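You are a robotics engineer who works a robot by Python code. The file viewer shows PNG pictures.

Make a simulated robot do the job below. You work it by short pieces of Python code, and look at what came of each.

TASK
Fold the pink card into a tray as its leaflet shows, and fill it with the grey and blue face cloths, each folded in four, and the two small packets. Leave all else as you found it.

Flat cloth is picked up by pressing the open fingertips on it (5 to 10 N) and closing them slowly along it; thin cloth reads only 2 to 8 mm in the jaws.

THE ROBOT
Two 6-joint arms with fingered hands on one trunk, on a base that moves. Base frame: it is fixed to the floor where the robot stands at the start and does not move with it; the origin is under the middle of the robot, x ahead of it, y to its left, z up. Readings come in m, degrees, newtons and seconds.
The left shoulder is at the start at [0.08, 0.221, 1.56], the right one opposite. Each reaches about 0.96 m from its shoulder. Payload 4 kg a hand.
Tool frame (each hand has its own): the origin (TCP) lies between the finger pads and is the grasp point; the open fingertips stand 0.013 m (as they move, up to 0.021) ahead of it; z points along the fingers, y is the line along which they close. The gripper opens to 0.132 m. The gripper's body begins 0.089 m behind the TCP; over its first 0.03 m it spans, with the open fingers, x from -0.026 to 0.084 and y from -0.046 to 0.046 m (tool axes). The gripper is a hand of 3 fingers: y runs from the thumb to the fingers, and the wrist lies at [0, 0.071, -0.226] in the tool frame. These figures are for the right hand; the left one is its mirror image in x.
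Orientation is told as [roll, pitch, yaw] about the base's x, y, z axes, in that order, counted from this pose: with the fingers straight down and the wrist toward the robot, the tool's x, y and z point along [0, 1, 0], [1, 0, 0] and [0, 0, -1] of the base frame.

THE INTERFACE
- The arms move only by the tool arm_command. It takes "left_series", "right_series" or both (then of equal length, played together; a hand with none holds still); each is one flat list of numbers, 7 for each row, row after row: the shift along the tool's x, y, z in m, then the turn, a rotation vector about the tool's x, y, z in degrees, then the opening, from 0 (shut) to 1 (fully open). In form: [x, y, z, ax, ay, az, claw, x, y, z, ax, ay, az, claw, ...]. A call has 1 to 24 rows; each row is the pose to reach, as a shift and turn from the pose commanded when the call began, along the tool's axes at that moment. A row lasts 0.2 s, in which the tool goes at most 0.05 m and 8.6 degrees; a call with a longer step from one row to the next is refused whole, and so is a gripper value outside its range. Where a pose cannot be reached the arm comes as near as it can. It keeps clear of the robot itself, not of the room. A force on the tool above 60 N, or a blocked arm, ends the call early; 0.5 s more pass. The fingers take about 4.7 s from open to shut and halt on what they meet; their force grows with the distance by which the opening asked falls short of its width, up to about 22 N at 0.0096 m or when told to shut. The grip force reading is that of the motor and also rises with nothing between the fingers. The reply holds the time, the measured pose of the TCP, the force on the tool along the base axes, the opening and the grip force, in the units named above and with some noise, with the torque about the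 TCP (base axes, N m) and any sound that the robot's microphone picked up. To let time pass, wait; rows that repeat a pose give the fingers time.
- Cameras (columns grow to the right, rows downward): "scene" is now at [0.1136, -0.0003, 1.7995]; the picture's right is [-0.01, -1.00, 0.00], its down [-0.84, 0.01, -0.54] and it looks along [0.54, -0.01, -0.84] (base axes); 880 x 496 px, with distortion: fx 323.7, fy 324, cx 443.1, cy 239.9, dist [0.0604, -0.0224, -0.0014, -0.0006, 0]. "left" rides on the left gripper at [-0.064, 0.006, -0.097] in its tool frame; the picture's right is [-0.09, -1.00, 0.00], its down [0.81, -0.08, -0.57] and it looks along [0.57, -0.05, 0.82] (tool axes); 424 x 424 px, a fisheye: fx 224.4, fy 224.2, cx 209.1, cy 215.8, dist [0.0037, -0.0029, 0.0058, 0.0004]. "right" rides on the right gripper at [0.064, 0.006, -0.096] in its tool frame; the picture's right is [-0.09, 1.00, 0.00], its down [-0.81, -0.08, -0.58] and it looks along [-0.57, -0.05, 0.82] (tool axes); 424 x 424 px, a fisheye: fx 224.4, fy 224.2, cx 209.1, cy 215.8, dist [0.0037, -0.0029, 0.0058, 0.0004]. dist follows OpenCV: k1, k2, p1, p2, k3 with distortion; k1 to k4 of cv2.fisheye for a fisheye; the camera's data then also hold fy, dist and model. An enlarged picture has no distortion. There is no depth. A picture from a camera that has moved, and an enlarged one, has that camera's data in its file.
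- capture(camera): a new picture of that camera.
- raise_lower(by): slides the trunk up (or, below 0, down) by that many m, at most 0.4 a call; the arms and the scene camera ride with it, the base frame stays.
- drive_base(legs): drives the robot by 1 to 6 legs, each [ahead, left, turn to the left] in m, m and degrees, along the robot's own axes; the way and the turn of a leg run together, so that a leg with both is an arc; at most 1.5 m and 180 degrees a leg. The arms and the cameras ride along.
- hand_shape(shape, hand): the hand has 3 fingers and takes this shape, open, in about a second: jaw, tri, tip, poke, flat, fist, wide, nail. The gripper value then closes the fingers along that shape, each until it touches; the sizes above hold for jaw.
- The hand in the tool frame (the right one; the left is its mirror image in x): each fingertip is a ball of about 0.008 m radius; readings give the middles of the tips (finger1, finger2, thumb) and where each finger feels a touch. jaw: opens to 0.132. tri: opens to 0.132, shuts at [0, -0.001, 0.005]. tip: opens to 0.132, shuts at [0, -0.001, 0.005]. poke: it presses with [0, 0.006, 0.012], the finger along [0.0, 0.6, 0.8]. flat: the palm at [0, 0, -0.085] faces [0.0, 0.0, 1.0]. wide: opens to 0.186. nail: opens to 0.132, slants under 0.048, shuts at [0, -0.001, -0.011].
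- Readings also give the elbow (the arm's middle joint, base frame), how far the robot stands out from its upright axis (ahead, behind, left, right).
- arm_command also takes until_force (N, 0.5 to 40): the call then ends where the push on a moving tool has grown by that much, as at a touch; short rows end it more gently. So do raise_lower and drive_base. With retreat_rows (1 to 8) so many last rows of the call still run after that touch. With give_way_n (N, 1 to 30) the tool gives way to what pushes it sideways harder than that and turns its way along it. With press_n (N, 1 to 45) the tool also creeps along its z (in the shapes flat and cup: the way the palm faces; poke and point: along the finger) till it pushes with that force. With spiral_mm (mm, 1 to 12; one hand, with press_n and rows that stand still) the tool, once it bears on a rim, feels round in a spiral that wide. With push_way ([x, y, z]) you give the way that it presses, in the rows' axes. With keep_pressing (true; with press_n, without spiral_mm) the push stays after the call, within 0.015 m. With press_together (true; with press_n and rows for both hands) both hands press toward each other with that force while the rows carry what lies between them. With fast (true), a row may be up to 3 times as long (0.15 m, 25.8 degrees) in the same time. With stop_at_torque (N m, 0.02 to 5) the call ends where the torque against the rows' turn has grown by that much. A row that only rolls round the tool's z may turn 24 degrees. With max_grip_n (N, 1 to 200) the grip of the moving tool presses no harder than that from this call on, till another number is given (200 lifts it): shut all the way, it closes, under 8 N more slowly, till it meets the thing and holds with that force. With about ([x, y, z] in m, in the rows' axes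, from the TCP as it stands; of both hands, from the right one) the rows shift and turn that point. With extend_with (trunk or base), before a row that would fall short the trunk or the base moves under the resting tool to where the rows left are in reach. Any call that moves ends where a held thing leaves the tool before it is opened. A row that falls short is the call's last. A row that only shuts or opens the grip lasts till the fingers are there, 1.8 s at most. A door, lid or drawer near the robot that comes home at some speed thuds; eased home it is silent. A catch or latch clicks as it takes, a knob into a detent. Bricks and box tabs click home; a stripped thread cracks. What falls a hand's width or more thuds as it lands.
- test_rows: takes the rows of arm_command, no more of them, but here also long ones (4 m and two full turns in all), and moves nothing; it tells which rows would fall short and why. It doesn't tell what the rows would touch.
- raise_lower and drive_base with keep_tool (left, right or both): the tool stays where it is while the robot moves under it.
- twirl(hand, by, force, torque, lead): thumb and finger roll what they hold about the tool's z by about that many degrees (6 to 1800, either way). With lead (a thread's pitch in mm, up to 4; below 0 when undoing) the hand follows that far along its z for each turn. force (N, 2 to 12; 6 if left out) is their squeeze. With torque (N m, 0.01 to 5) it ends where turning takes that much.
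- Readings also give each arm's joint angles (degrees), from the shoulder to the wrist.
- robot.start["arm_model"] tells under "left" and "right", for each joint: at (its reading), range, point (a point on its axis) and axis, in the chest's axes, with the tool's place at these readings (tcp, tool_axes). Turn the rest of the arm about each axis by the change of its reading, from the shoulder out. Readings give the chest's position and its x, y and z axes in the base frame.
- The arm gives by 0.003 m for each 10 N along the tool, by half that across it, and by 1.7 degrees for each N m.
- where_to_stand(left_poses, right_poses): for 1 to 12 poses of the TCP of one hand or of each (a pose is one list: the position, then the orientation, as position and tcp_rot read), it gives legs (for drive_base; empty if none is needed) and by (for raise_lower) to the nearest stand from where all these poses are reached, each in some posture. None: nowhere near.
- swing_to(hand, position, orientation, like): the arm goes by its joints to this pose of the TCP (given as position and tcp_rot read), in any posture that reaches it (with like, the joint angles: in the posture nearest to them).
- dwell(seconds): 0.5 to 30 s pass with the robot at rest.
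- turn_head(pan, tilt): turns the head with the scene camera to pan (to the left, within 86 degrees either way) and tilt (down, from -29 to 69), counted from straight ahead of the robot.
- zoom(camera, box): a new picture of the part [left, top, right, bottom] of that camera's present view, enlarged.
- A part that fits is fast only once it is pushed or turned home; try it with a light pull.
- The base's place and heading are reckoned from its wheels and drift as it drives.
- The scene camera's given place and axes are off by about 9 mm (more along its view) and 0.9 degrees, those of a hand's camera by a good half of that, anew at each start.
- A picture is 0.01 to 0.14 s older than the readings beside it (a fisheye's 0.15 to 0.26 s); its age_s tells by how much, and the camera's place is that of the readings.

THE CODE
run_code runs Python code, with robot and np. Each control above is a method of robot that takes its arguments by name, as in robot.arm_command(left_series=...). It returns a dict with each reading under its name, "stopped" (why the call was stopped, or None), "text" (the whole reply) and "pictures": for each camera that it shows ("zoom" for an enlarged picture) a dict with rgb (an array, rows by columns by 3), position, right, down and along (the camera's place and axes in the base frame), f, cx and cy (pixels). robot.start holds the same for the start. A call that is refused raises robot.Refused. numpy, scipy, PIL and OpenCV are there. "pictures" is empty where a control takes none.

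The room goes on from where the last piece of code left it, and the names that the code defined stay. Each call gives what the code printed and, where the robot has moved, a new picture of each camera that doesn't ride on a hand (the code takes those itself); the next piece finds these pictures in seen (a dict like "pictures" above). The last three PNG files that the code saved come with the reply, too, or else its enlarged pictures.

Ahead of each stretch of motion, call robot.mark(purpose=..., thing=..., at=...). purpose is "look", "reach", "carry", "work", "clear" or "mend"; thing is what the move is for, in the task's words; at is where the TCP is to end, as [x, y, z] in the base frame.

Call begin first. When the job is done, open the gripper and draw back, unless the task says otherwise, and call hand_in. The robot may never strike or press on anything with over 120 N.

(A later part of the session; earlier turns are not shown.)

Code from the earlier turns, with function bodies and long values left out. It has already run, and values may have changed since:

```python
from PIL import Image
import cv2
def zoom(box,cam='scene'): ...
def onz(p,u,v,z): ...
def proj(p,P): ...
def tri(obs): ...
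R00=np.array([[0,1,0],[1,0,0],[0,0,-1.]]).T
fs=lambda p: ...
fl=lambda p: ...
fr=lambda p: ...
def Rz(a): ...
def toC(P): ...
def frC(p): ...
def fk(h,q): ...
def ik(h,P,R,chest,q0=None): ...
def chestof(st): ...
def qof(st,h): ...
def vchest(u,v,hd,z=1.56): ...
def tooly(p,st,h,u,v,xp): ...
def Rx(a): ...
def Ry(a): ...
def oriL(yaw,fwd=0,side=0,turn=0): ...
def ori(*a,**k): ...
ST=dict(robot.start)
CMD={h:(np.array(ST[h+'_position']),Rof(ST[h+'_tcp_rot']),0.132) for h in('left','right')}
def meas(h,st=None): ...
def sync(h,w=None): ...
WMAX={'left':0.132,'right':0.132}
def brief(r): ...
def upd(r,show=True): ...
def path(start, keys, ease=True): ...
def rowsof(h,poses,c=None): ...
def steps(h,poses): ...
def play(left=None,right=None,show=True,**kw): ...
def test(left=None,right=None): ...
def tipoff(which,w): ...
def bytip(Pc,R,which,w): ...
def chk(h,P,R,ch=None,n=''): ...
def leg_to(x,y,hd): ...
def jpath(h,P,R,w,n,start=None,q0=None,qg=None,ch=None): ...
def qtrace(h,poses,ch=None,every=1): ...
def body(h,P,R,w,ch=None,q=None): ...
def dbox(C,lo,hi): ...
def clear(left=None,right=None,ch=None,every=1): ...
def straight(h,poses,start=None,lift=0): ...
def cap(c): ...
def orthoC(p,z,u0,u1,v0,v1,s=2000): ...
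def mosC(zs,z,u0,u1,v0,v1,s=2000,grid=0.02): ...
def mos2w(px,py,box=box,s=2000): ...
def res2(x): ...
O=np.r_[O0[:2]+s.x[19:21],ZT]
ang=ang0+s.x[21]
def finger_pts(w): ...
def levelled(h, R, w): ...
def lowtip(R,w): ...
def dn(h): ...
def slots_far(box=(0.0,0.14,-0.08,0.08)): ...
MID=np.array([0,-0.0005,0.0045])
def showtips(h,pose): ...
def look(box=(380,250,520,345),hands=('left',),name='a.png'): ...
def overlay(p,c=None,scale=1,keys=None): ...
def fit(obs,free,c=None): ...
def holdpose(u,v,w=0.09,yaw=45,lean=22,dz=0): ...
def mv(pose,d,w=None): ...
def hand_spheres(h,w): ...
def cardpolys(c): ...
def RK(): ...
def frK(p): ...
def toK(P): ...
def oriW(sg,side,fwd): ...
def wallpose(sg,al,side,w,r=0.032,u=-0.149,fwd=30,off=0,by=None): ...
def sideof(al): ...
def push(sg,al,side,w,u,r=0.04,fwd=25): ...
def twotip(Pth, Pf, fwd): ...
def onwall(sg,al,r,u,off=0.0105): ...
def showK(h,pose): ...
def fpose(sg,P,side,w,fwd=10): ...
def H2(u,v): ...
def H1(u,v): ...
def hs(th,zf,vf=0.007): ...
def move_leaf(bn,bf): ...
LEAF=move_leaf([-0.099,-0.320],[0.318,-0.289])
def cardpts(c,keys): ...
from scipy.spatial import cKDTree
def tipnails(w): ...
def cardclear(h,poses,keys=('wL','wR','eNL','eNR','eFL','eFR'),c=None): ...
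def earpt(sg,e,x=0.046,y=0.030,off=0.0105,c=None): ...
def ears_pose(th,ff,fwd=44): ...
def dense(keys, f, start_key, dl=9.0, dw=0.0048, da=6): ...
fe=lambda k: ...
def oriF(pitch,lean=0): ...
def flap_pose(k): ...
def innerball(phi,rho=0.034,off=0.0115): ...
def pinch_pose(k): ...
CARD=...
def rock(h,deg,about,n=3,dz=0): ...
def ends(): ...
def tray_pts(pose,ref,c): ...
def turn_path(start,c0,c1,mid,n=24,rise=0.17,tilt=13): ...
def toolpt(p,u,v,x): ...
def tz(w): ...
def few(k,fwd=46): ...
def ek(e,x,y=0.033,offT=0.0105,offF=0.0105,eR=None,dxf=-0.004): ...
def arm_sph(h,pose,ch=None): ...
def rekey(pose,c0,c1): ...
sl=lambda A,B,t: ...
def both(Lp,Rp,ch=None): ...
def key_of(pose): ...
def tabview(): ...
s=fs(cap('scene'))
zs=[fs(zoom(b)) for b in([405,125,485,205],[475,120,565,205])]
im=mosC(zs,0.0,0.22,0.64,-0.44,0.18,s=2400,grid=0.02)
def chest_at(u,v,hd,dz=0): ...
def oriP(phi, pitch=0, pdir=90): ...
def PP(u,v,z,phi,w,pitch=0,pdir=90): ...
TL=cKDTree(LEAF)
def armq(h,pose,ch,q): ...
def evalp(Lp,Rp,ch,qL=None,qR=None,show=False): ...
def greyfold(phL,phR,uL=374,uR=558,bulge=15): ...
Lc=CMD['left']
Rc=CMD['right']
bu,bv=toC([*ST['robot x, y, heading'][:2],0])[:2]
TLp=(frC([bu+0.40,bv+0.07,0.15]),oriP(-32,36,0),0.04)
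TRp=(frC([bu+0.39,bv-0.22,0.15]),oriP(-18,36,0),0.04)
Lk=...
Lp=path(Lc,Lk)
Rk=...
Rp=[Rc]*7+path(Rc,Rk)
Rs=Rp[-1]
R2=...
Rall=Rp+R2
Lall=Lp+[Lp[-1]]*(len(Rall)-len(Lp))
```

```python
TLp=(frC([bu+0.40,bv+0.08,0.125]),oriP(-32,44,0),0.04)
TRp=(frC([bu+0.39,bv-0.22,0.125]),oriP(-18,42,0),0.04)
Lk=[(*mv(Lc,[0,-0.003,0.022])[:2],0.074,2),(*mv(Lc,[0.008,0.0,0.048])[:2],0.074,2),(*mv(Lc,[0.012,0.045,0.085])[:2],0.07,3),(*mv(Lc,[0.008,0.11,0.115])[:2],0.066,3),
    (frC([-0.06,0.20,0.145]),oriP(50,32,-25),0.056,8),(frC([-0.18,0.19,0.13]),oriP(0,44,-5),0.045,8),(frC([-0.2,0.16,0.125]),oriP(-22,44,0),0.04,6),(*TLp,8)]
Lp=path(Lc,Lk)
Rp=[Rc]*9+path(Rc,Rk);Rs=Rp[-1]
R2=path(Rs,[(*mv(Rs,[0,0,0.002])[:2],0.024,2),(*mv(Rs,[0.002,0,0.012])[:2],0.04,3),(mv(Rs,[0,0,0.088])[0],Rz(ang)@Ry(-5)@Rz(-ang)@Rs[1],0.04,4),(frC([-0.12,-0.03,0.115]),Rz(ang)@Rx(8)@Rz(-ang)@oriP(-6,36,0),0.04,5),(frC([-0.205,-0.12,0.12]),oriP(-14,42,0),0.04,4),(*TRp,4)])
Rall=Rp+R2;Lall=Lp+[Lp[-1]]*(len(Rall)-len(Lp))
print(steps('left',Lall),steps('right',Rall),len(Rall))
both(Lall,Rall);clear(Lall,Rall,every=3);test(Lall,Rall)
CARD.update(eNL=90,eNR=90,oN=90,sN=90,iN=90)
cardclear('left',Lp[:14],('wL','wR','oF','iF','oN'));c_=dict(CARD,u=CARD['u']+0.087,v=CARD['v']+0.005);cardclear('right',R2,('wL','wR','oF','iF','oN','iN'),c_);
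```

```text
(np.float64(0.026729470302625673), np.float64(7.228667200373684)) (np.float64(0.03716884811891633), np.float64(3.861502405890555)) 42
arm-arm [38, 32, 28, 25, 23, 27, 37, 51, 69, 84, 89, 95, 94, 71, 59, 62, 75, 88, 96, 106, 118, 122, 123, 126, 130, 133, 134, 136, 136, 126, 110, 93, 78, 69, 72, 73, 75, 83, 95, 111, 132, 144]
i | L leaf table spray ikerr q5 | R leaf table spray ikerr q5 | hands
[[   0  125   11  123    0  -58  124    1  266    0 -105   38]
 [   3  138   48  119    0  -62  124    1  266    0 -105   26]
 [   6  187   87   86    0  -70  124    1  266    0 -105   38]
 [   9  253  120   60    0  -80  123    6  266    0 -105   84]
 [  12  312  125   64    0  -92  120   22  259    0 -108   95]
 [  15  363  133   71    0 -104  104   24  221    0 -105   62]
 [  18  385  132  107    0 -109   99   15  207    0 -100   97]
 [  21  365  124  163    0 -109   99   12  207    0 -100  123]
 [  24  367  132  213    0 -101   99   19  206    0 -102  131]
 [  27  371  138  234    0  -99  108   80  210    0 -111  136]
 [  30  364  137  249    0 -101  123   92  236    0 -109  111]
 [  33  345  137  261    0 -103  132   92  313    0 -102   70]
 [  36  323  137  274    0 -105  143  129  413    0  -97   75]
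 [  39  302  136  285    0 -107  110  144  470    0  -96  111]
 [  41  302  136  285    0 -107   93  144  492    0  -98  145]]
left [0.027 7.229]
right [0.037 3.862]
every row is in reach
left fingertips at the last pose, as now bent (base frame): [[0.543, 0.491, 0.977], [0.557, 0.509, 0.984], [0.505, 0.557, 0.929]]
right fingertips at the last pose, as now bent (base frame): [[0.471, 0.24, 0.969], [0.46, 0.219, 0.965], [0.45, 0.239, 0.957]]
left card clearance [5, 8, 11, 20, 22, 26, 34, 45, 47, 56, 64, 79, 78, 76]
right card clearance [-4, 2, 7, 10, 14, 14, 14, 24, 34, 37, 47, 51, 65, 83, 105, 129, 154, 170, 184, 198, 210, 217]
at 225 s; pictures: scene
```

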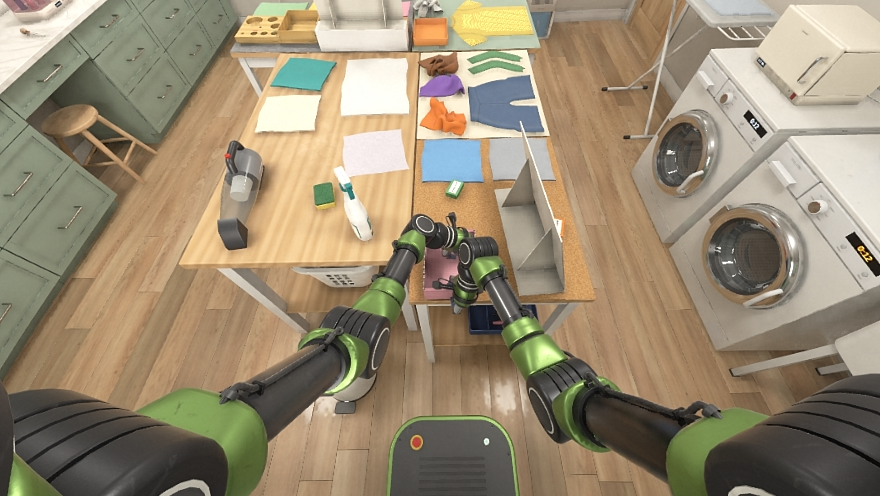

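```python
robot.mark(purpose='carry',thing='tray',at=[float(x) for x in Rs[0]-[0,0,0.009]])
n1=len(Rp);r=play(Lall[:n1],Rp)
off=meas('right')[0]-CMD['right'][0];print(toC(O+off)*1000)
out=look([395,190,505,310],['left','right'])
```

```text
t=230.6 stopped=None
 left C[-91.2 200.1 130.6] w=0.0530 F[-0.4 -0.3  0.6] g=0.0 q=[   7.   -2.  107.   35. -109.   32.]
 right C[-27.6  17.1  17. ] w=0.0152 F[-0.2  0.4 -0.1] g=21.8 q=[ -18.   27.   52.   20. -100.   13.]
  | right_touch: [[0.0124, 0.0061, 0.0027], [-0.011, 0.0067, 0.0025], [0.0, -0.0026, 0.0009]]
  | left joints allow a turn about the tool's z of: [200.0, -130.0]
  | right joints allow a turn about the tool's z of: [150.0, -190.0]
[-0.1665968  -0.41523295 -7.5       ]
at 231 s; pictures: scene, a.png, h.png
```

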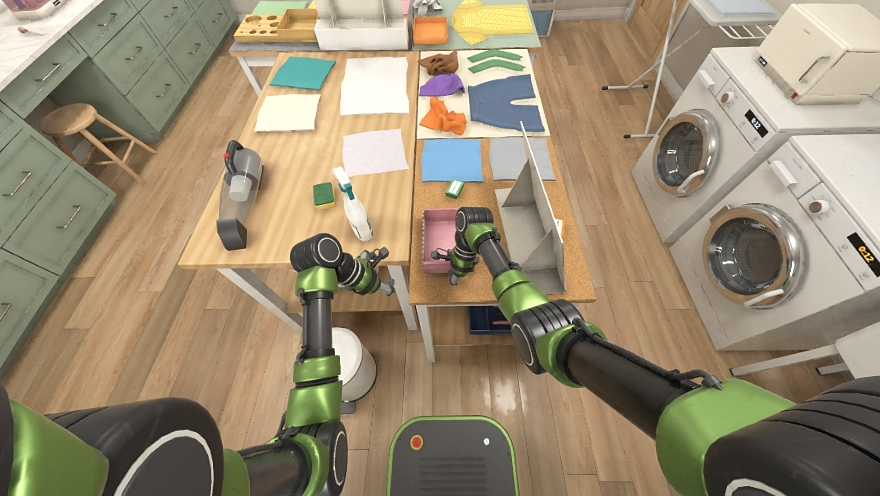

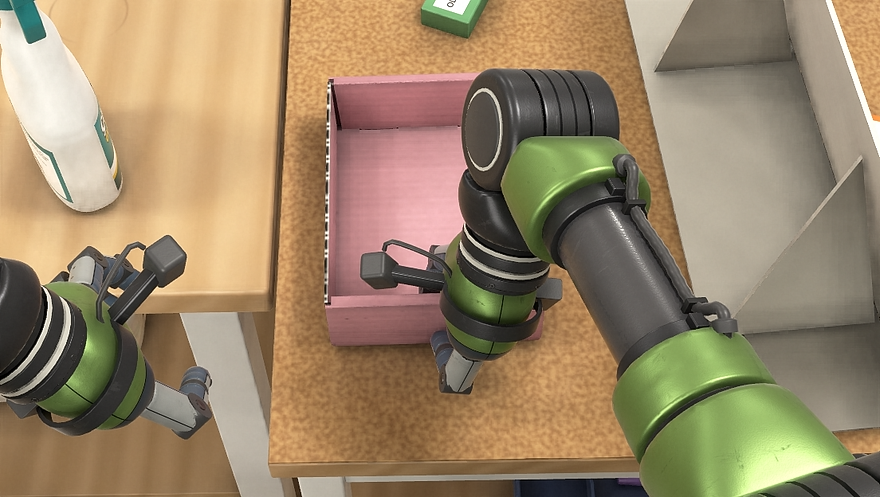

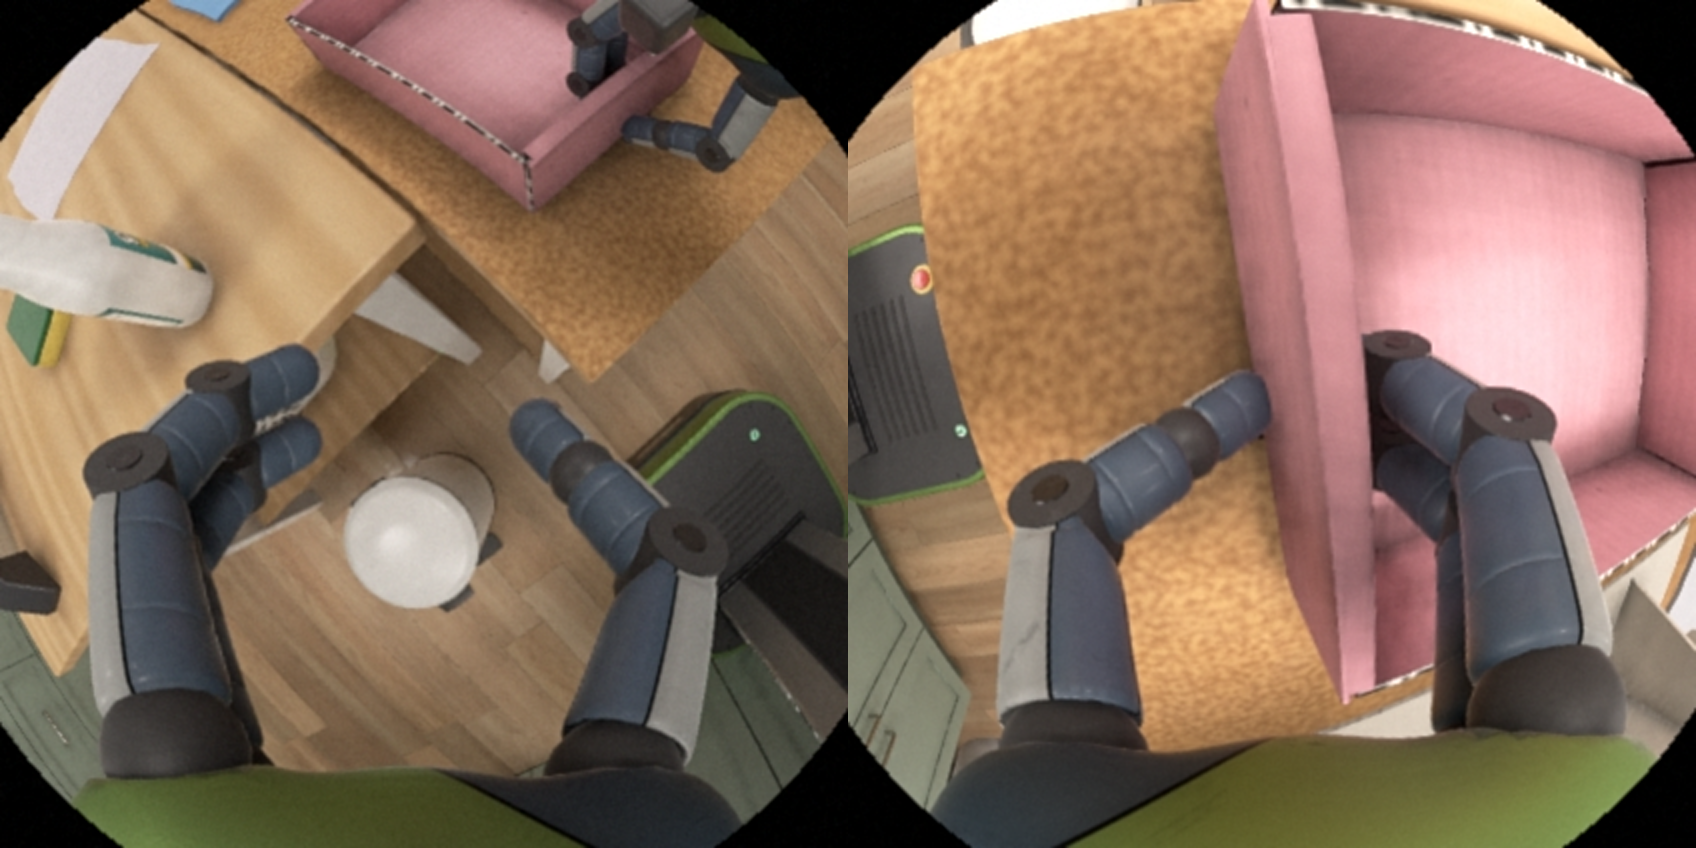

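```python
wl=CMD['left'][2];sync('right',0.0);sync('left',wl);Rs=CMD['right']
R2=path(Rs,[(*mv(Rs,[0,0,0.001])[:2],0.024,2),(*mv(Rs,[0.002,0,0.012])[:2],0.04,3),(mv(Rs,[0,0,0.092])[0],Rz(ang)@Ry(-5)@Rz(-ang)@Rs[1],0.04,4),(frC([-0.12,-0.03,0.115]),Rz(ang)@Rx(8)@Rz(-ang)@oriP(-6,36,0),0.04,5),(frC([-0.205,-0.12,0.12]),oriP(-14,42,0),0.04,4),(*TRp,4)])
L2=Lall[n1:]
print(len(L2),len(R2),steps('left',L2),steps('right',R2))
robot.mark(purpose='clear',thing='tray',at=[float(x) for x in TRp[0]])
r=play(L2,R2)
z1=fs(zoom([410,200,490,285]));Image.fromarray(cv2.resize(z1['rgb'],None,fx=2,fy=2,interpolation=cv2.INTER_CUBIC)).save('a.png')
```

```text
22 22 (np.float64(0.01903323587097669), np.float64(8.255678569529202)) (np.float64(0.037176513104809336), np.float64(3.9221477380858754))
t=236.2 stopped=None
 left C[-203.2   99.7  125.1] w=0.0410 F[-1.3  0.4  1.4] g=0.1 q=[ -41.  -16.  118.  -22. -108.   11.]
 right C[-211.5 -202.2  124.4] w=0.0400 F[ 0.3 -0.4  1.2] g=0.1 q=[  6. -26. 126.  12. -98.   9.]
  | left joints allow a turn about the tool's z of: [180.0, -150.0]
  | right joints allow a turn about the tool's z of: [20.0, -190.0]
at 236 s; pictures: scene, a.png
```

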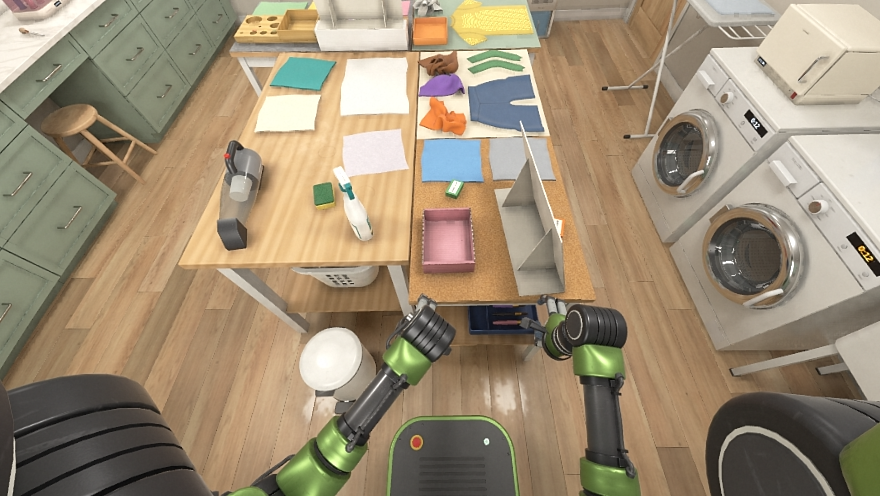

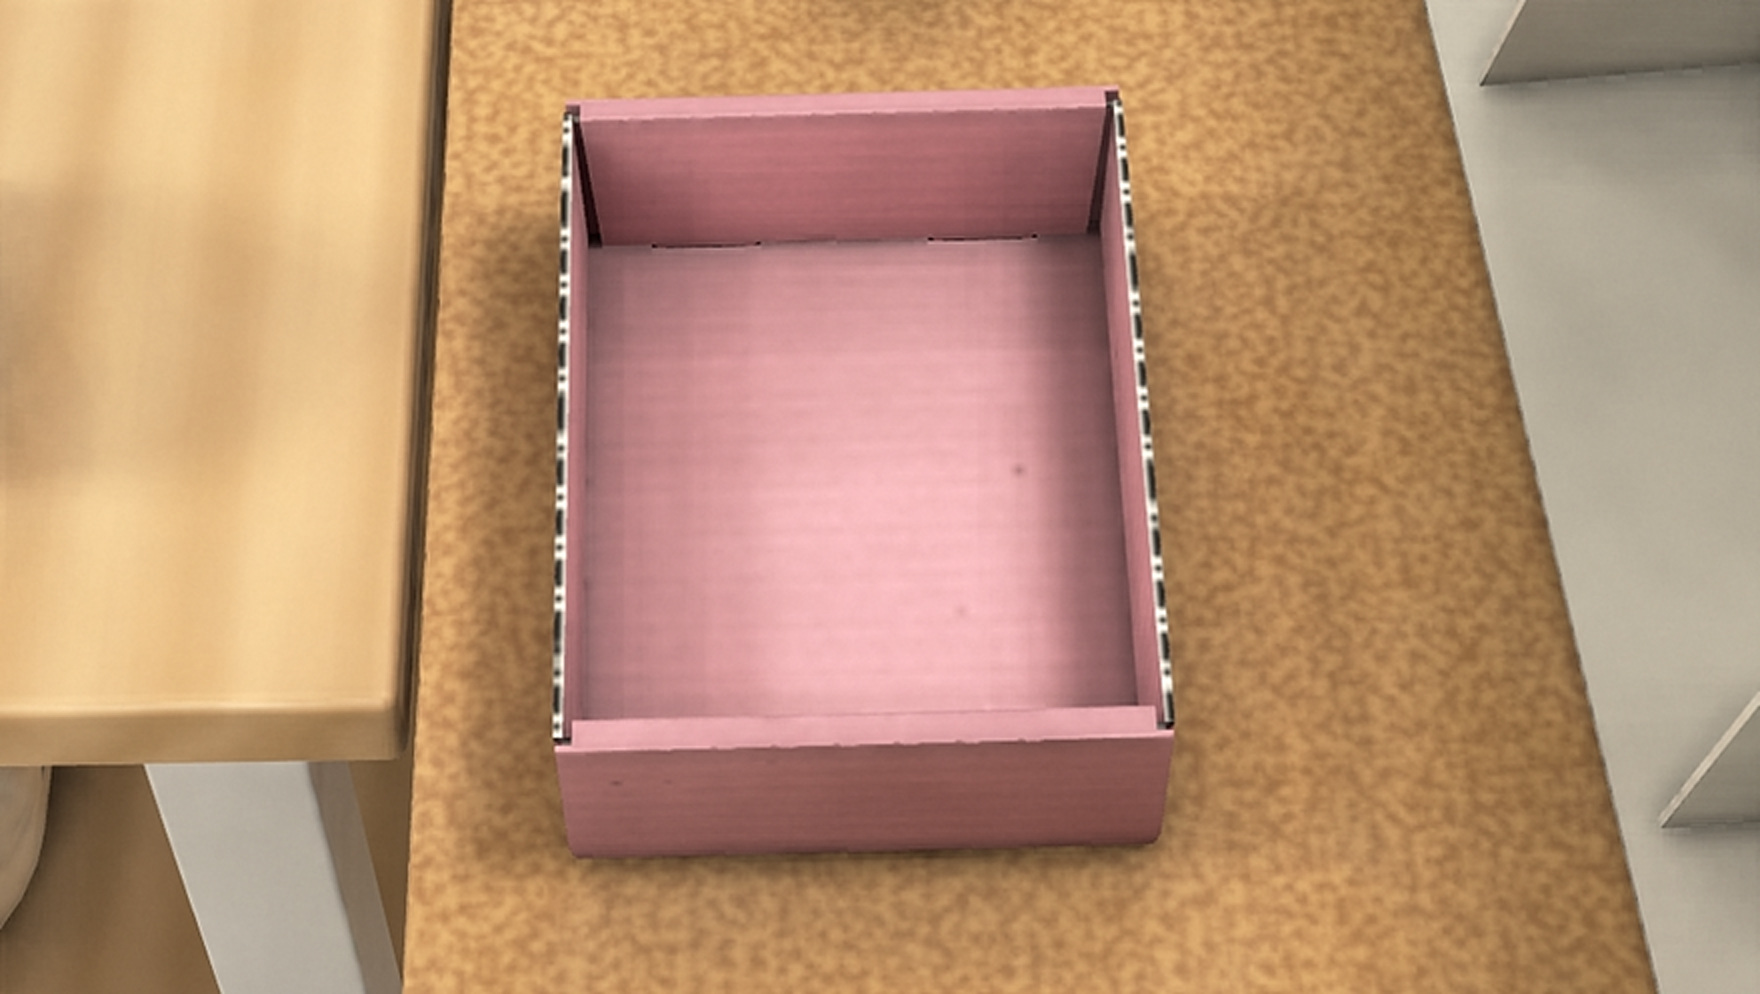

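```python
CARD.update(u=0.073,v=0.022,wL=90,wR=90)
obs=[(z1,'slots',0,706/2,246/2),(z1,'slots',1,982/2,239/2),(z1,'wL',2,561/2,740/2),(z1,'wR',2,1168/2,724/2),(z1,'wL',1,568/2,116/2),(z1,'wR',1,1119/2,102/2)]
c=fit(obs,['u','v','yaw','wL','wR']);CARD.update(c)
FRONT=[fs(zoom(b)) for b in([405,125,485,205],[475,120,565,205],[400,190,500,310],[490,180,600,310])]
FRONT_O=(O.copy(),ang)
im=mosC(FRONT,-0.003,-0.16,0.64,-0.44,0.18,s=1300,grid=0.05);Image.fromarray(im).save('a.png')
def basepose(u,v,hd):
    p=frC([u,v,0]);return p[0],p[1],ang+hd
def legs_via(pts):
    x0,y0,h0=ST['robot x, y, heading'];out=[];tr=[]
    for u,v,hd in pts:
        x,y,h=basepose(u,v,hd);th=np.radians(h-h0);d=(Rz(-h0)@np.array([x-x0,y-y0,0]))[:2]
        Vm=lambda t:np.eye(2) if abs(t)<1e-5 else np.array([[np.sin(t),-(1-np.cos(t))],[1-np.cos(t),np.sin(t)]])/t
        a=np.linalg.solve(Vm(th),d);out.append([float(a[0]),float(a[1]),float(h-h0)])
        for s_ in np.linspace(0,1,15)[1:]:
            q=Rz(h0)@np.r_[Vm(th*s_)@a*s_,0];tr.append((x0+q[0],y0+q[1],h0+(h-h0)*s_))
        x0,y0,h0=x,y,h
    return out,tr
def routecheck(tr,extra=None):
    x0,y0,h0=ST['robot x, y, heading'];S=np.vstack([arm_sph(h,CMD[h]) for h in('left','right')]+([extra] if extra is not None else []));Sl=(S[:,:3]-[x0,y0,0])@Rz(h0)
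    F=np.array([[x,y,0] for x in np.linspace(-.29,.24,8) for y in(-.24,.24)]+[[x,y,0] for y in np.linspace(-.24,.24,8) for x in(-.29,.24)]);o=[]
    for x,y,h in tr:
        C=toC(Sl@Rz(h).T+[x,y,0]);B=toC(F@Rz(h).T+[x,y,0]);B[:,2]=0
        o.append([*(toC([x,y,0])[:2]*1000),h-ang,1000*(TL.query(C)[0]-S[:,3]).min(),1000*(dbox(C,[-0.121,-0.407,-0.9],[2,0.139,0.0])-S[:,3]).min(),1000*dbox(B,[-0.121,-0.407,-1],[2,0.139,1]).min(),1000*(B[:,1].min()+1.27),1000*(B[:,0].min()+1.015)])
    print('u v hd | arms-leaf arms-table base-table base-washer base-cabinet');print(np.round(o[1::2]).astype(int))
legs,tr=legs_via([(-0.60,-0.58,0),(-0.15,-0.80,0),(0.50,-0.667,90)]);print(np.round(legs,3));routecheck(tr)
```

```text
{'u': np.float64(73.9), 'v': np.float64(22.8), 'yaw': np.float64(0.7), 'wL': np.float64(92.1), 'wR': np.float64(91.7)} [ 0.  -0.5 -0.  -0.5 -0.4  0.2  0.5  0.3  0.4  0.2 -0.4  0.2]
[[ 0.003 -0.599  0.046]
 [ 0.45  -0.22   0.   ]
 [ 0.615 -0.406 90.   ]]
u v hd | arms-leaf arms-table base-table base-washer base-cabinet
[[-603  -67    0   77  134  242  963  122]
 [-602 -152    0  116  133  241  878  123]
 [-602 -238    0  107  133  241  792  123]
 [-601 -323    0   70  133  240  707  124]
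 [-601 -409    0   85  133  240  621  124]
 [-600 -494    0  149  132  239  536  125]
 [-600 -580    0  213  152  239  450  125]
 [-536 -611    0  217  146  175  419  189]
 [-471 -643    0  234  165  110  387  254]
 [-407 -674    0  255  190   54  356  318]
 [-343 -706    0  223  216   59  324  382]
 [-279 -737    0  206  244   90  293  446]
 [-214 -769    0  206  245  122  261  511]
 [-150 -800    0  223  248  153  230  575]
 [ -56 -848   13  269  271  153  124  622]
 [  45 -873   26  310  230  146   55  695]
 [ 150 -876   39  293  178  131   26  789]
 [ 253 -855   51  243  128  110   39  900]
 [ 349 -811   64  190   98   84   93 1022]
 [ 433 -748   77  138   97   53  186 1149]
 [ 500 -667   90   89   95   20  313 1275]]
at 236 s; pictures: a.png
```

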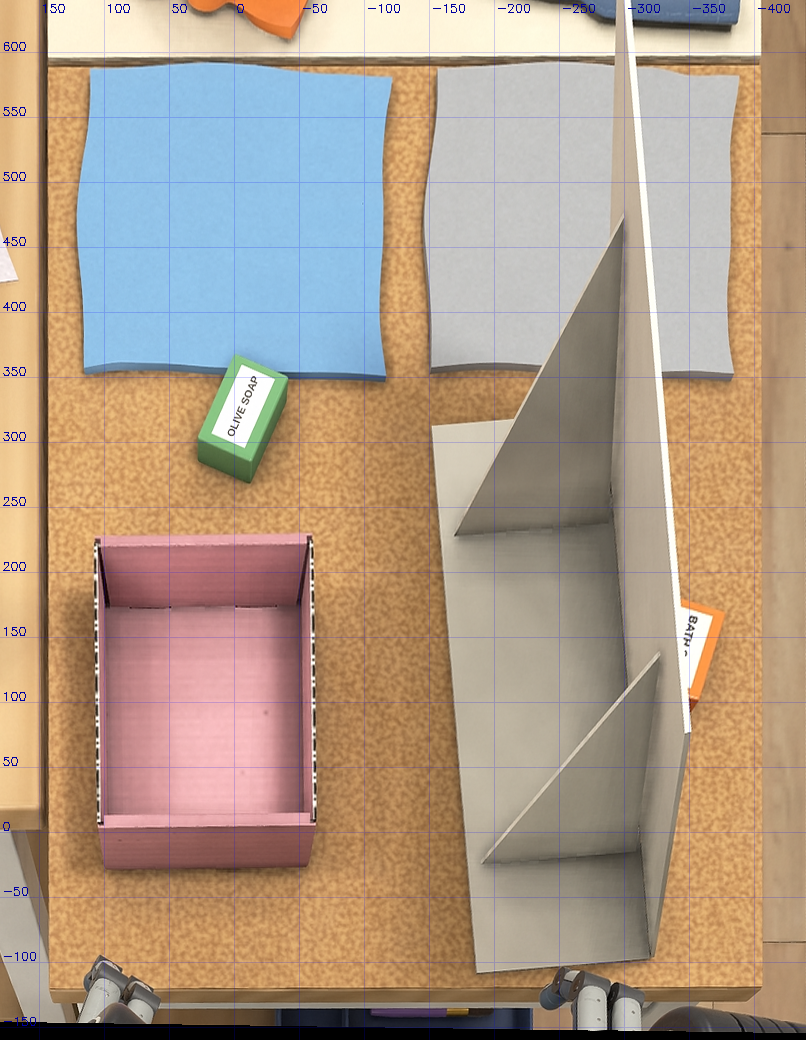

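```python
legs,tr=legs_via([(-0.595,-0.72,0),(0.10,-0.775,0),(0.505,-0.672,90)]);print(np.round(legs,3));routecheck(tr)
```

```text
[[ 0.008 -0.739  0.046]
 [ 0.695 -0.055  0.   ]
 [ 0.399 -0.237 90.   ]]
u v hd | arms-leaf arms-table base-table base-washer base-cabinet
[[-602  -87    0   81  133  241  943  123]
 [-601 -192    0  137  133  240  838  124]
 [-600 -298    0   76  132  239  732  125]
 [-599 -403    0   80  131  237  627  126]
 [-597 -509    0  156  130  236  521  128]
 [-596 -614    0  240  170  235  416  129]
 [-595 -720    0  332  249  245  310  130]
 [-496 -728    0  317  236  157  302  229]
 [-396 -736    0  282  243   96  294  329]
 [-297 -744    0  221  250   97  286  428]
 [-198 -751    0  185  237  104  279  527]
 [ -99 -759    0  185  234  112  271  626]
 [   1 -767    0  196  237  120  263  726]
 [ 100 -775    0  214  239  128  255  825]
 [ 160 -802   13  241  233  108  169  839]
 [ 225 -815   26  268  179   88  113  875]
 [ 291 -814   39  293  131   69   88  930]
 [ 355 -797   51  256  101   53   96 1002]
 [ 414 -767   64  206   97   40  137 1087]
 [ 465 -725   77  153   95   30  209 1182]
 [ 505 -672   90   95   95   25  308 1280]]
at 236 s; pictures: none, as the robot has not moved
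```

```python
robot.mark(purpose='reach',thing='grey face cloth',at=[float(x) for x in frC([0.374,-0.163,0.01])])
r=upd(robot.drive_base(legs=legs[:2]));sync('left',0.04);sync('right',0.04)
print(ST['robot x, y, heading'],toC([*ST['robot x, y, heading'][:2],0])*1000)
s=fs(cap('scene'))
zs=[fs(zoom(b)) for b in([150,170,330,300],[120,270,320,420])]
im=mosC(zs,-0.003,-0.16,0.64,-0.44,0.18,s=1300,grid=0.05);Image.fromarray(im).save('a.png')
```

```text
t=244.2 stopped=None
 left C[ 498.2 -687.   125.1] w=0.0410 F[-0.8  0.2  1.3] g=0.0 q=[ -41.  -16.  118.  -22. -108.   11.]
 right C[ 494.5 -989.5  124.9] w=0.0400 F[ 1.3 -0.5  0.7] g=0.1 q=[  6. -26. 126.  12. -98.   9.]
[0.6404, -0.391, -10.9] [  98.2408114  -776.32009801 -843.        ]
at 244 s; pictures: scene, a.png
```

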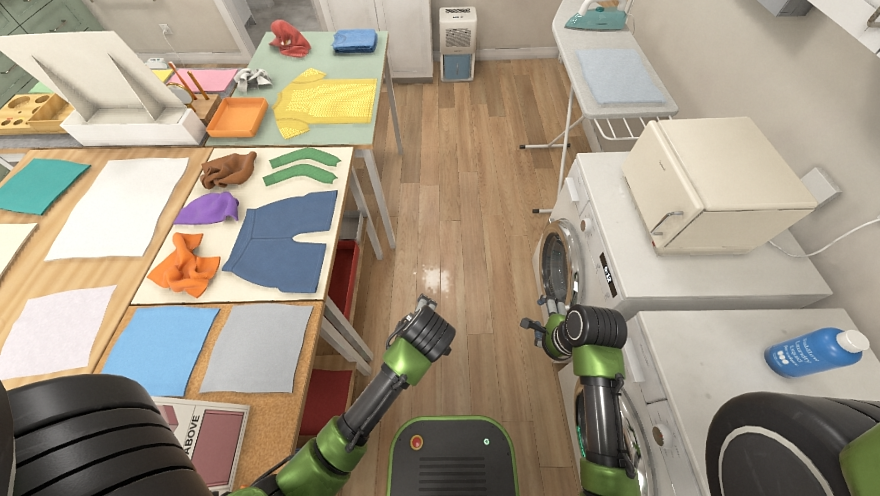

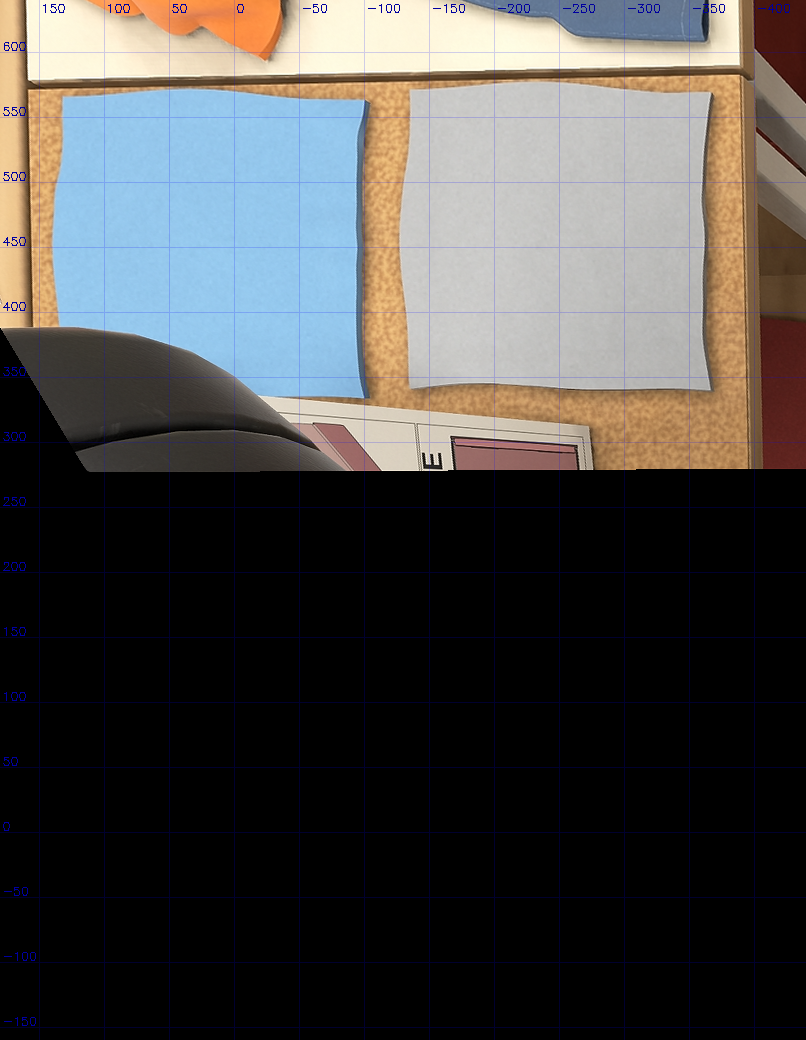

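```python
def reg(pairs):
    # pairs: (true table uv, uv as now measured) in mm
    global O,ang
    A=np.array([p[0] for p in pairs],float)/1000;B=np.array([p[1] for p in pairs],float)/1000
    a,b_=A-A.mean(0),B-B.mean(0);th=np.degrees(np.arctan2((a[:,0]*b_[:,1]-a[:,1]*b_[:,0]).sum(),(a*b_).sum()))
    t=B.mean(0)-Rz(th)[:2,:2]@A.mean(0);print('turn',round(th,2),'shift',(t*1000).round(1),'res',((A@Rz(th)[:2,:2].T+t-B)*1000).round(1).tolist())
    O=frC([*t,0]);ang=ang+th
reg([((590,143),(572,158)),((590,-403),(581,-391)),((347,-383),(339,-367)),((347,-116),(334,-103))])
print(toC([*ST['robot x, y, heading'][:2],0])*1000,ST['robot x, y, heading'][2]-ang)
legs,tr=legs_via([(0.51,-0.672,90)]);print(np.round(legs,3));routecheck(tr)
for n,(x,y) in dict(washerfoot=(559,372),washerfoot2=(573,440),leg=(370,362),leg2=(366,376)).items(): print(n,(toC(onz(s,x,y,0.0))*1000).round())
```

```text
turn 0.72 shift [-14.3   8.1] res [[1.8, 0.5], [-0.3, 3.5], [-1.6, -3.5], [0.1, -0.5]]
[ 102.71603981 -785.76693206 -843.        ] 0.33330368771370544
[[ 0.408 -0.232 89.667]]
u v hd | arms-leaf arms-table base-table base-washer base-cabinet
[[ 164 -812   13  248  238  116  159  842]
 [ 230 -823   26  274  183   96  104  879]
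 [ 297 -820   39  297  133   76   81  936]
 [ 362 -802   52  261  101   58   92 1008]
 [ 420 -770   64  210   97   43  134 1094]
 [ 471 -726   77  156   95   32  208 1187]
 [ 510 -672   90   98   95   25  308 1285]]
washerfoot [  553. -1327.  -843.]
washerfoot2 [  270. -1329.  -843.]
leg [ 608. -374. -843.]
leg2 [ 542. -362. -843.]
at 244 s; pictures: none, as the robot has not moved
```

```python
r=upd(robot.drive_base(legs=legs));sync('left',0.04);sync('right',0.04)
print(ST['robot x, y, heading'],toC([*ST['robot x, y, heading'][:2],0])*1000,ST['robot x, y, heading'][2]-ang,ST['chest position'])
zs=[fs(zoom(b)) for b in([360,190,540,300],[360,280,540,400])]
im=mosC(zs,-0.003,0.2,0.66,-0.44,0.18,s=2200,grid=0.02);Image.fromarray(im).save('a.png')
pl,pr=cap('left'),cap('right');Image.fromarray(np.hstack([cv2.resize(p['rgb'],None,fx=2,fy=2,interpolation=cv2.INTER_CUBIC) for p in(pl,pr)])).save('h.png')
```

```text
t=252.6 stopped=stopped in leg 1: the robot was blocked (the scanner: something stands in the base's way); the commanded pose is now the measured one
 left C[ 459.9 -274.3  124.7] w=0.0410 F[ 0.3 -0.8  1.2] g=0.1 q=[ -41.  -16.  118.  -22. -108.   11.]
 right C[ 760.4 -307.8  124.5] w=0.0400 F[0.9 0.4 0.9] g=0.0 q=[  6. -26. 126.  12. -98.   9.]
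  | stops so far: 1
  | stopped in leg 1: the robot was blocked (the scanner: something stands in the base's way); the commanded pose is now the measured one
[1.0582, -0.3661, 74.0] [ 507.66123244 -679.95464085 -843.        ] 85.2333036877137 [1.0582, -0.3659, 1.51]
at 253 s; pictures: scene, a.png, h.png
```

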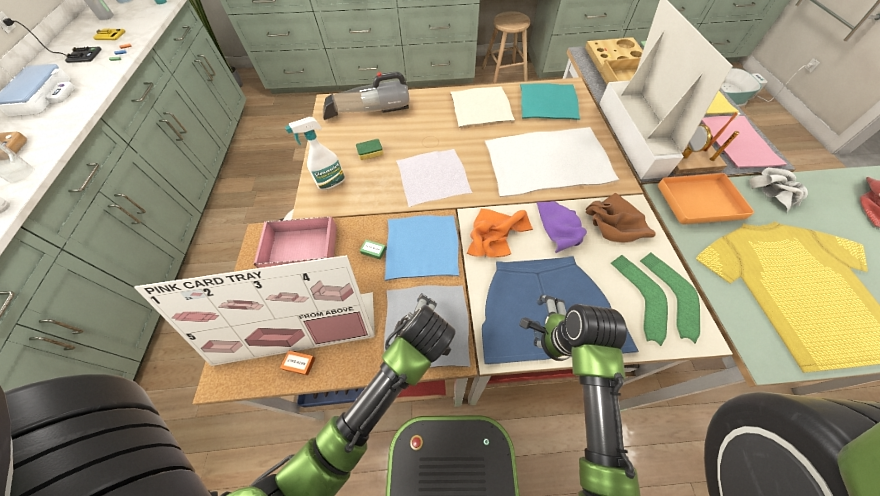

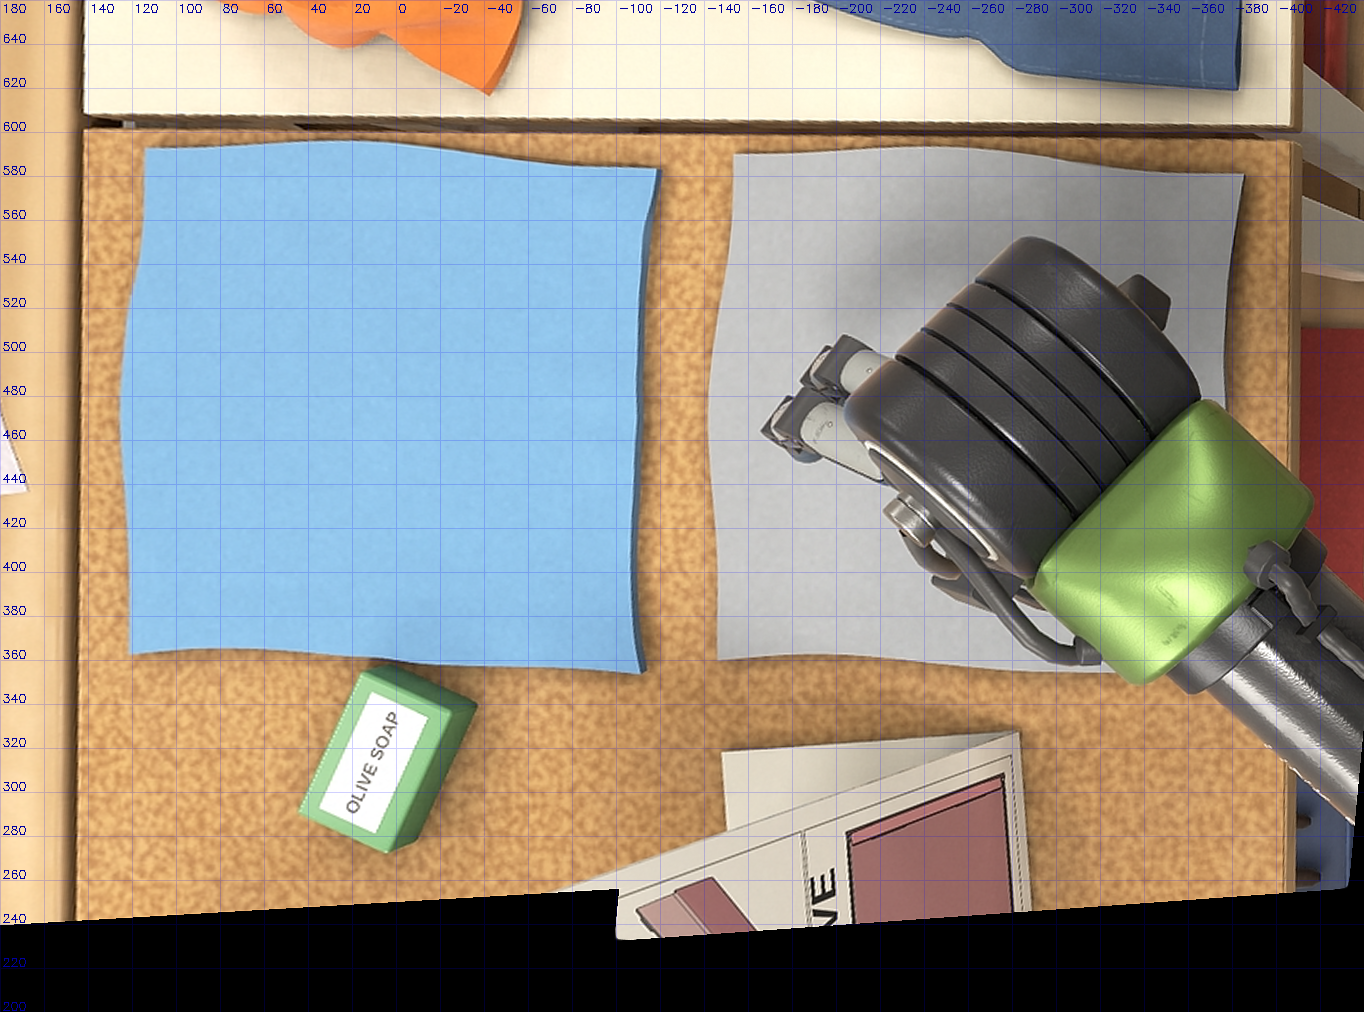

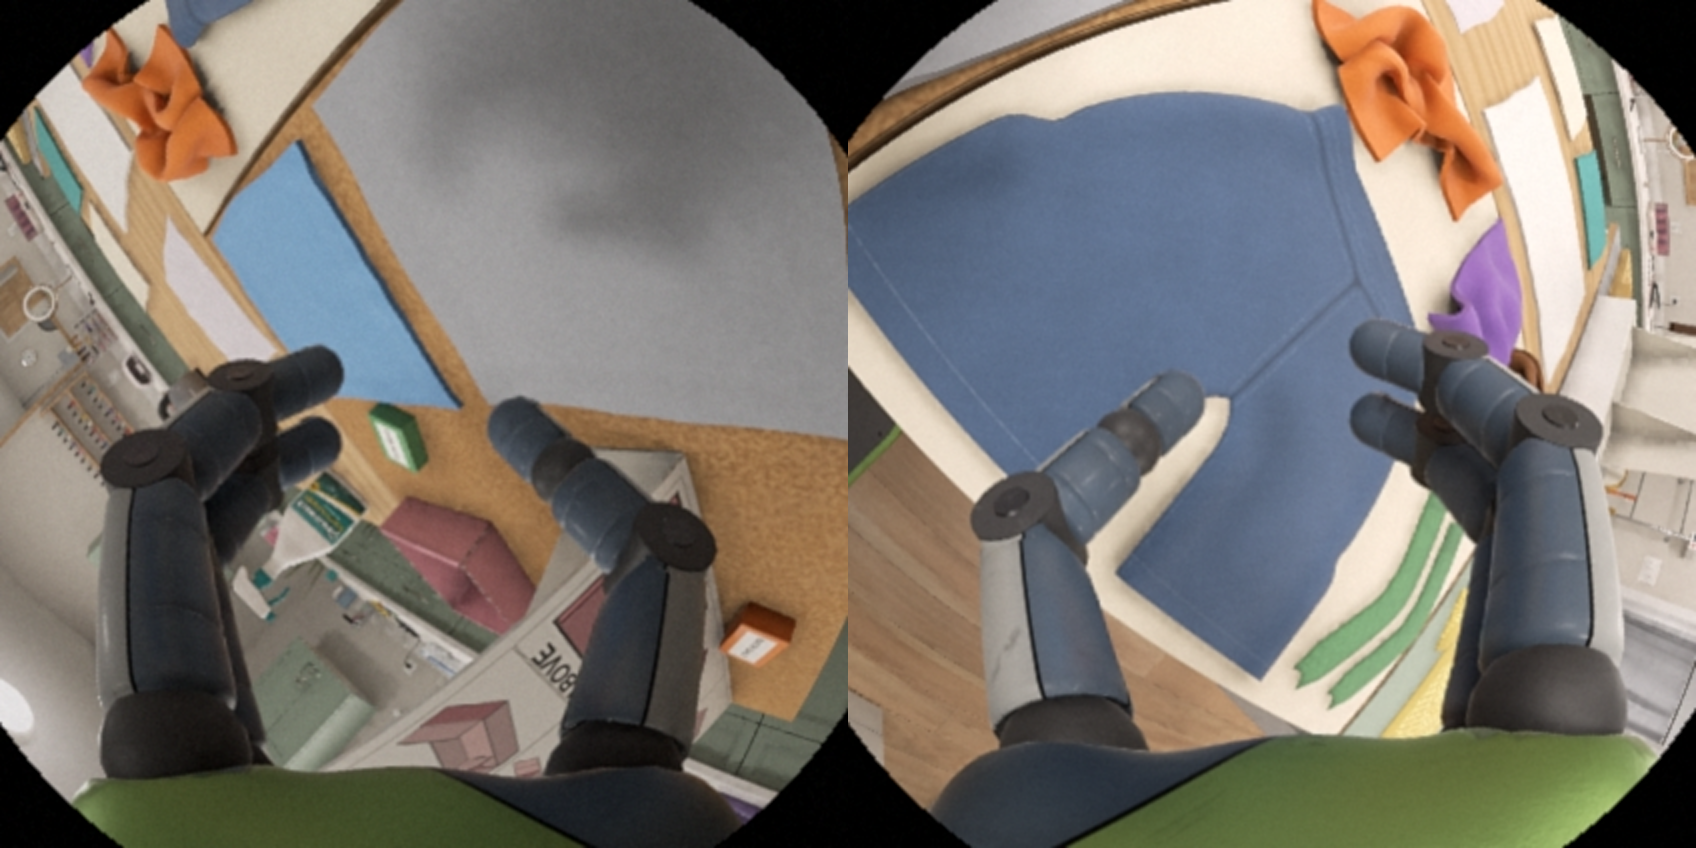

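```python
pl_=fl(pl);z0,z1=zs
def o2px(p,u,v,z=-3): return proj(p,frC([u/1000,v/1000,z/1000]))[0]
for n,(u,v),(x,y) in (('greyFR',(589.5,-153.5),(314,106)),('blueNRb',(583,-120),(300,142)),('blueNLb',(354,-113),(461,407)),('leafB',(327,-283),(686,454))):
    zz=z0 if v>-200 else z1
    X,e=tri([(zz,*o2px(zz,u,v)),(pl_,*H1(x,y))]);print(n,(toC(X)*1000).round(1),np.round(np.array(e)*1000,1))
zt=fs(zoom([310,240,400,350]));Image.fromarray(cv2.resize(zt['rgb'],None,fx=1.5,fy=1.5,interpolation=cv2.INTER_CUBIC)).save('a.png')
pr_=fr(pr)
zl=fl(zoom([150,280,330,424],'left'));Image.fromarray(cv2.resize(zl['rgb'],None,fx=2,fy=2,interpolation=cv2.INTER_CUBIC)).save('b.png')
```

```text
greyFR [ 590.4 -155.2   -0.6] [1.2 1.2]
blueNRb [ 583.  -120.2   -2.7] [0. 0.]
blueNLb [ 354.3 -113.5   -1.8] [0.1 0.1]
leafB [ 326.9 -285.4   -2. ] [2.1 2.1]
at 253 s; pictures: a.png, b.png
```

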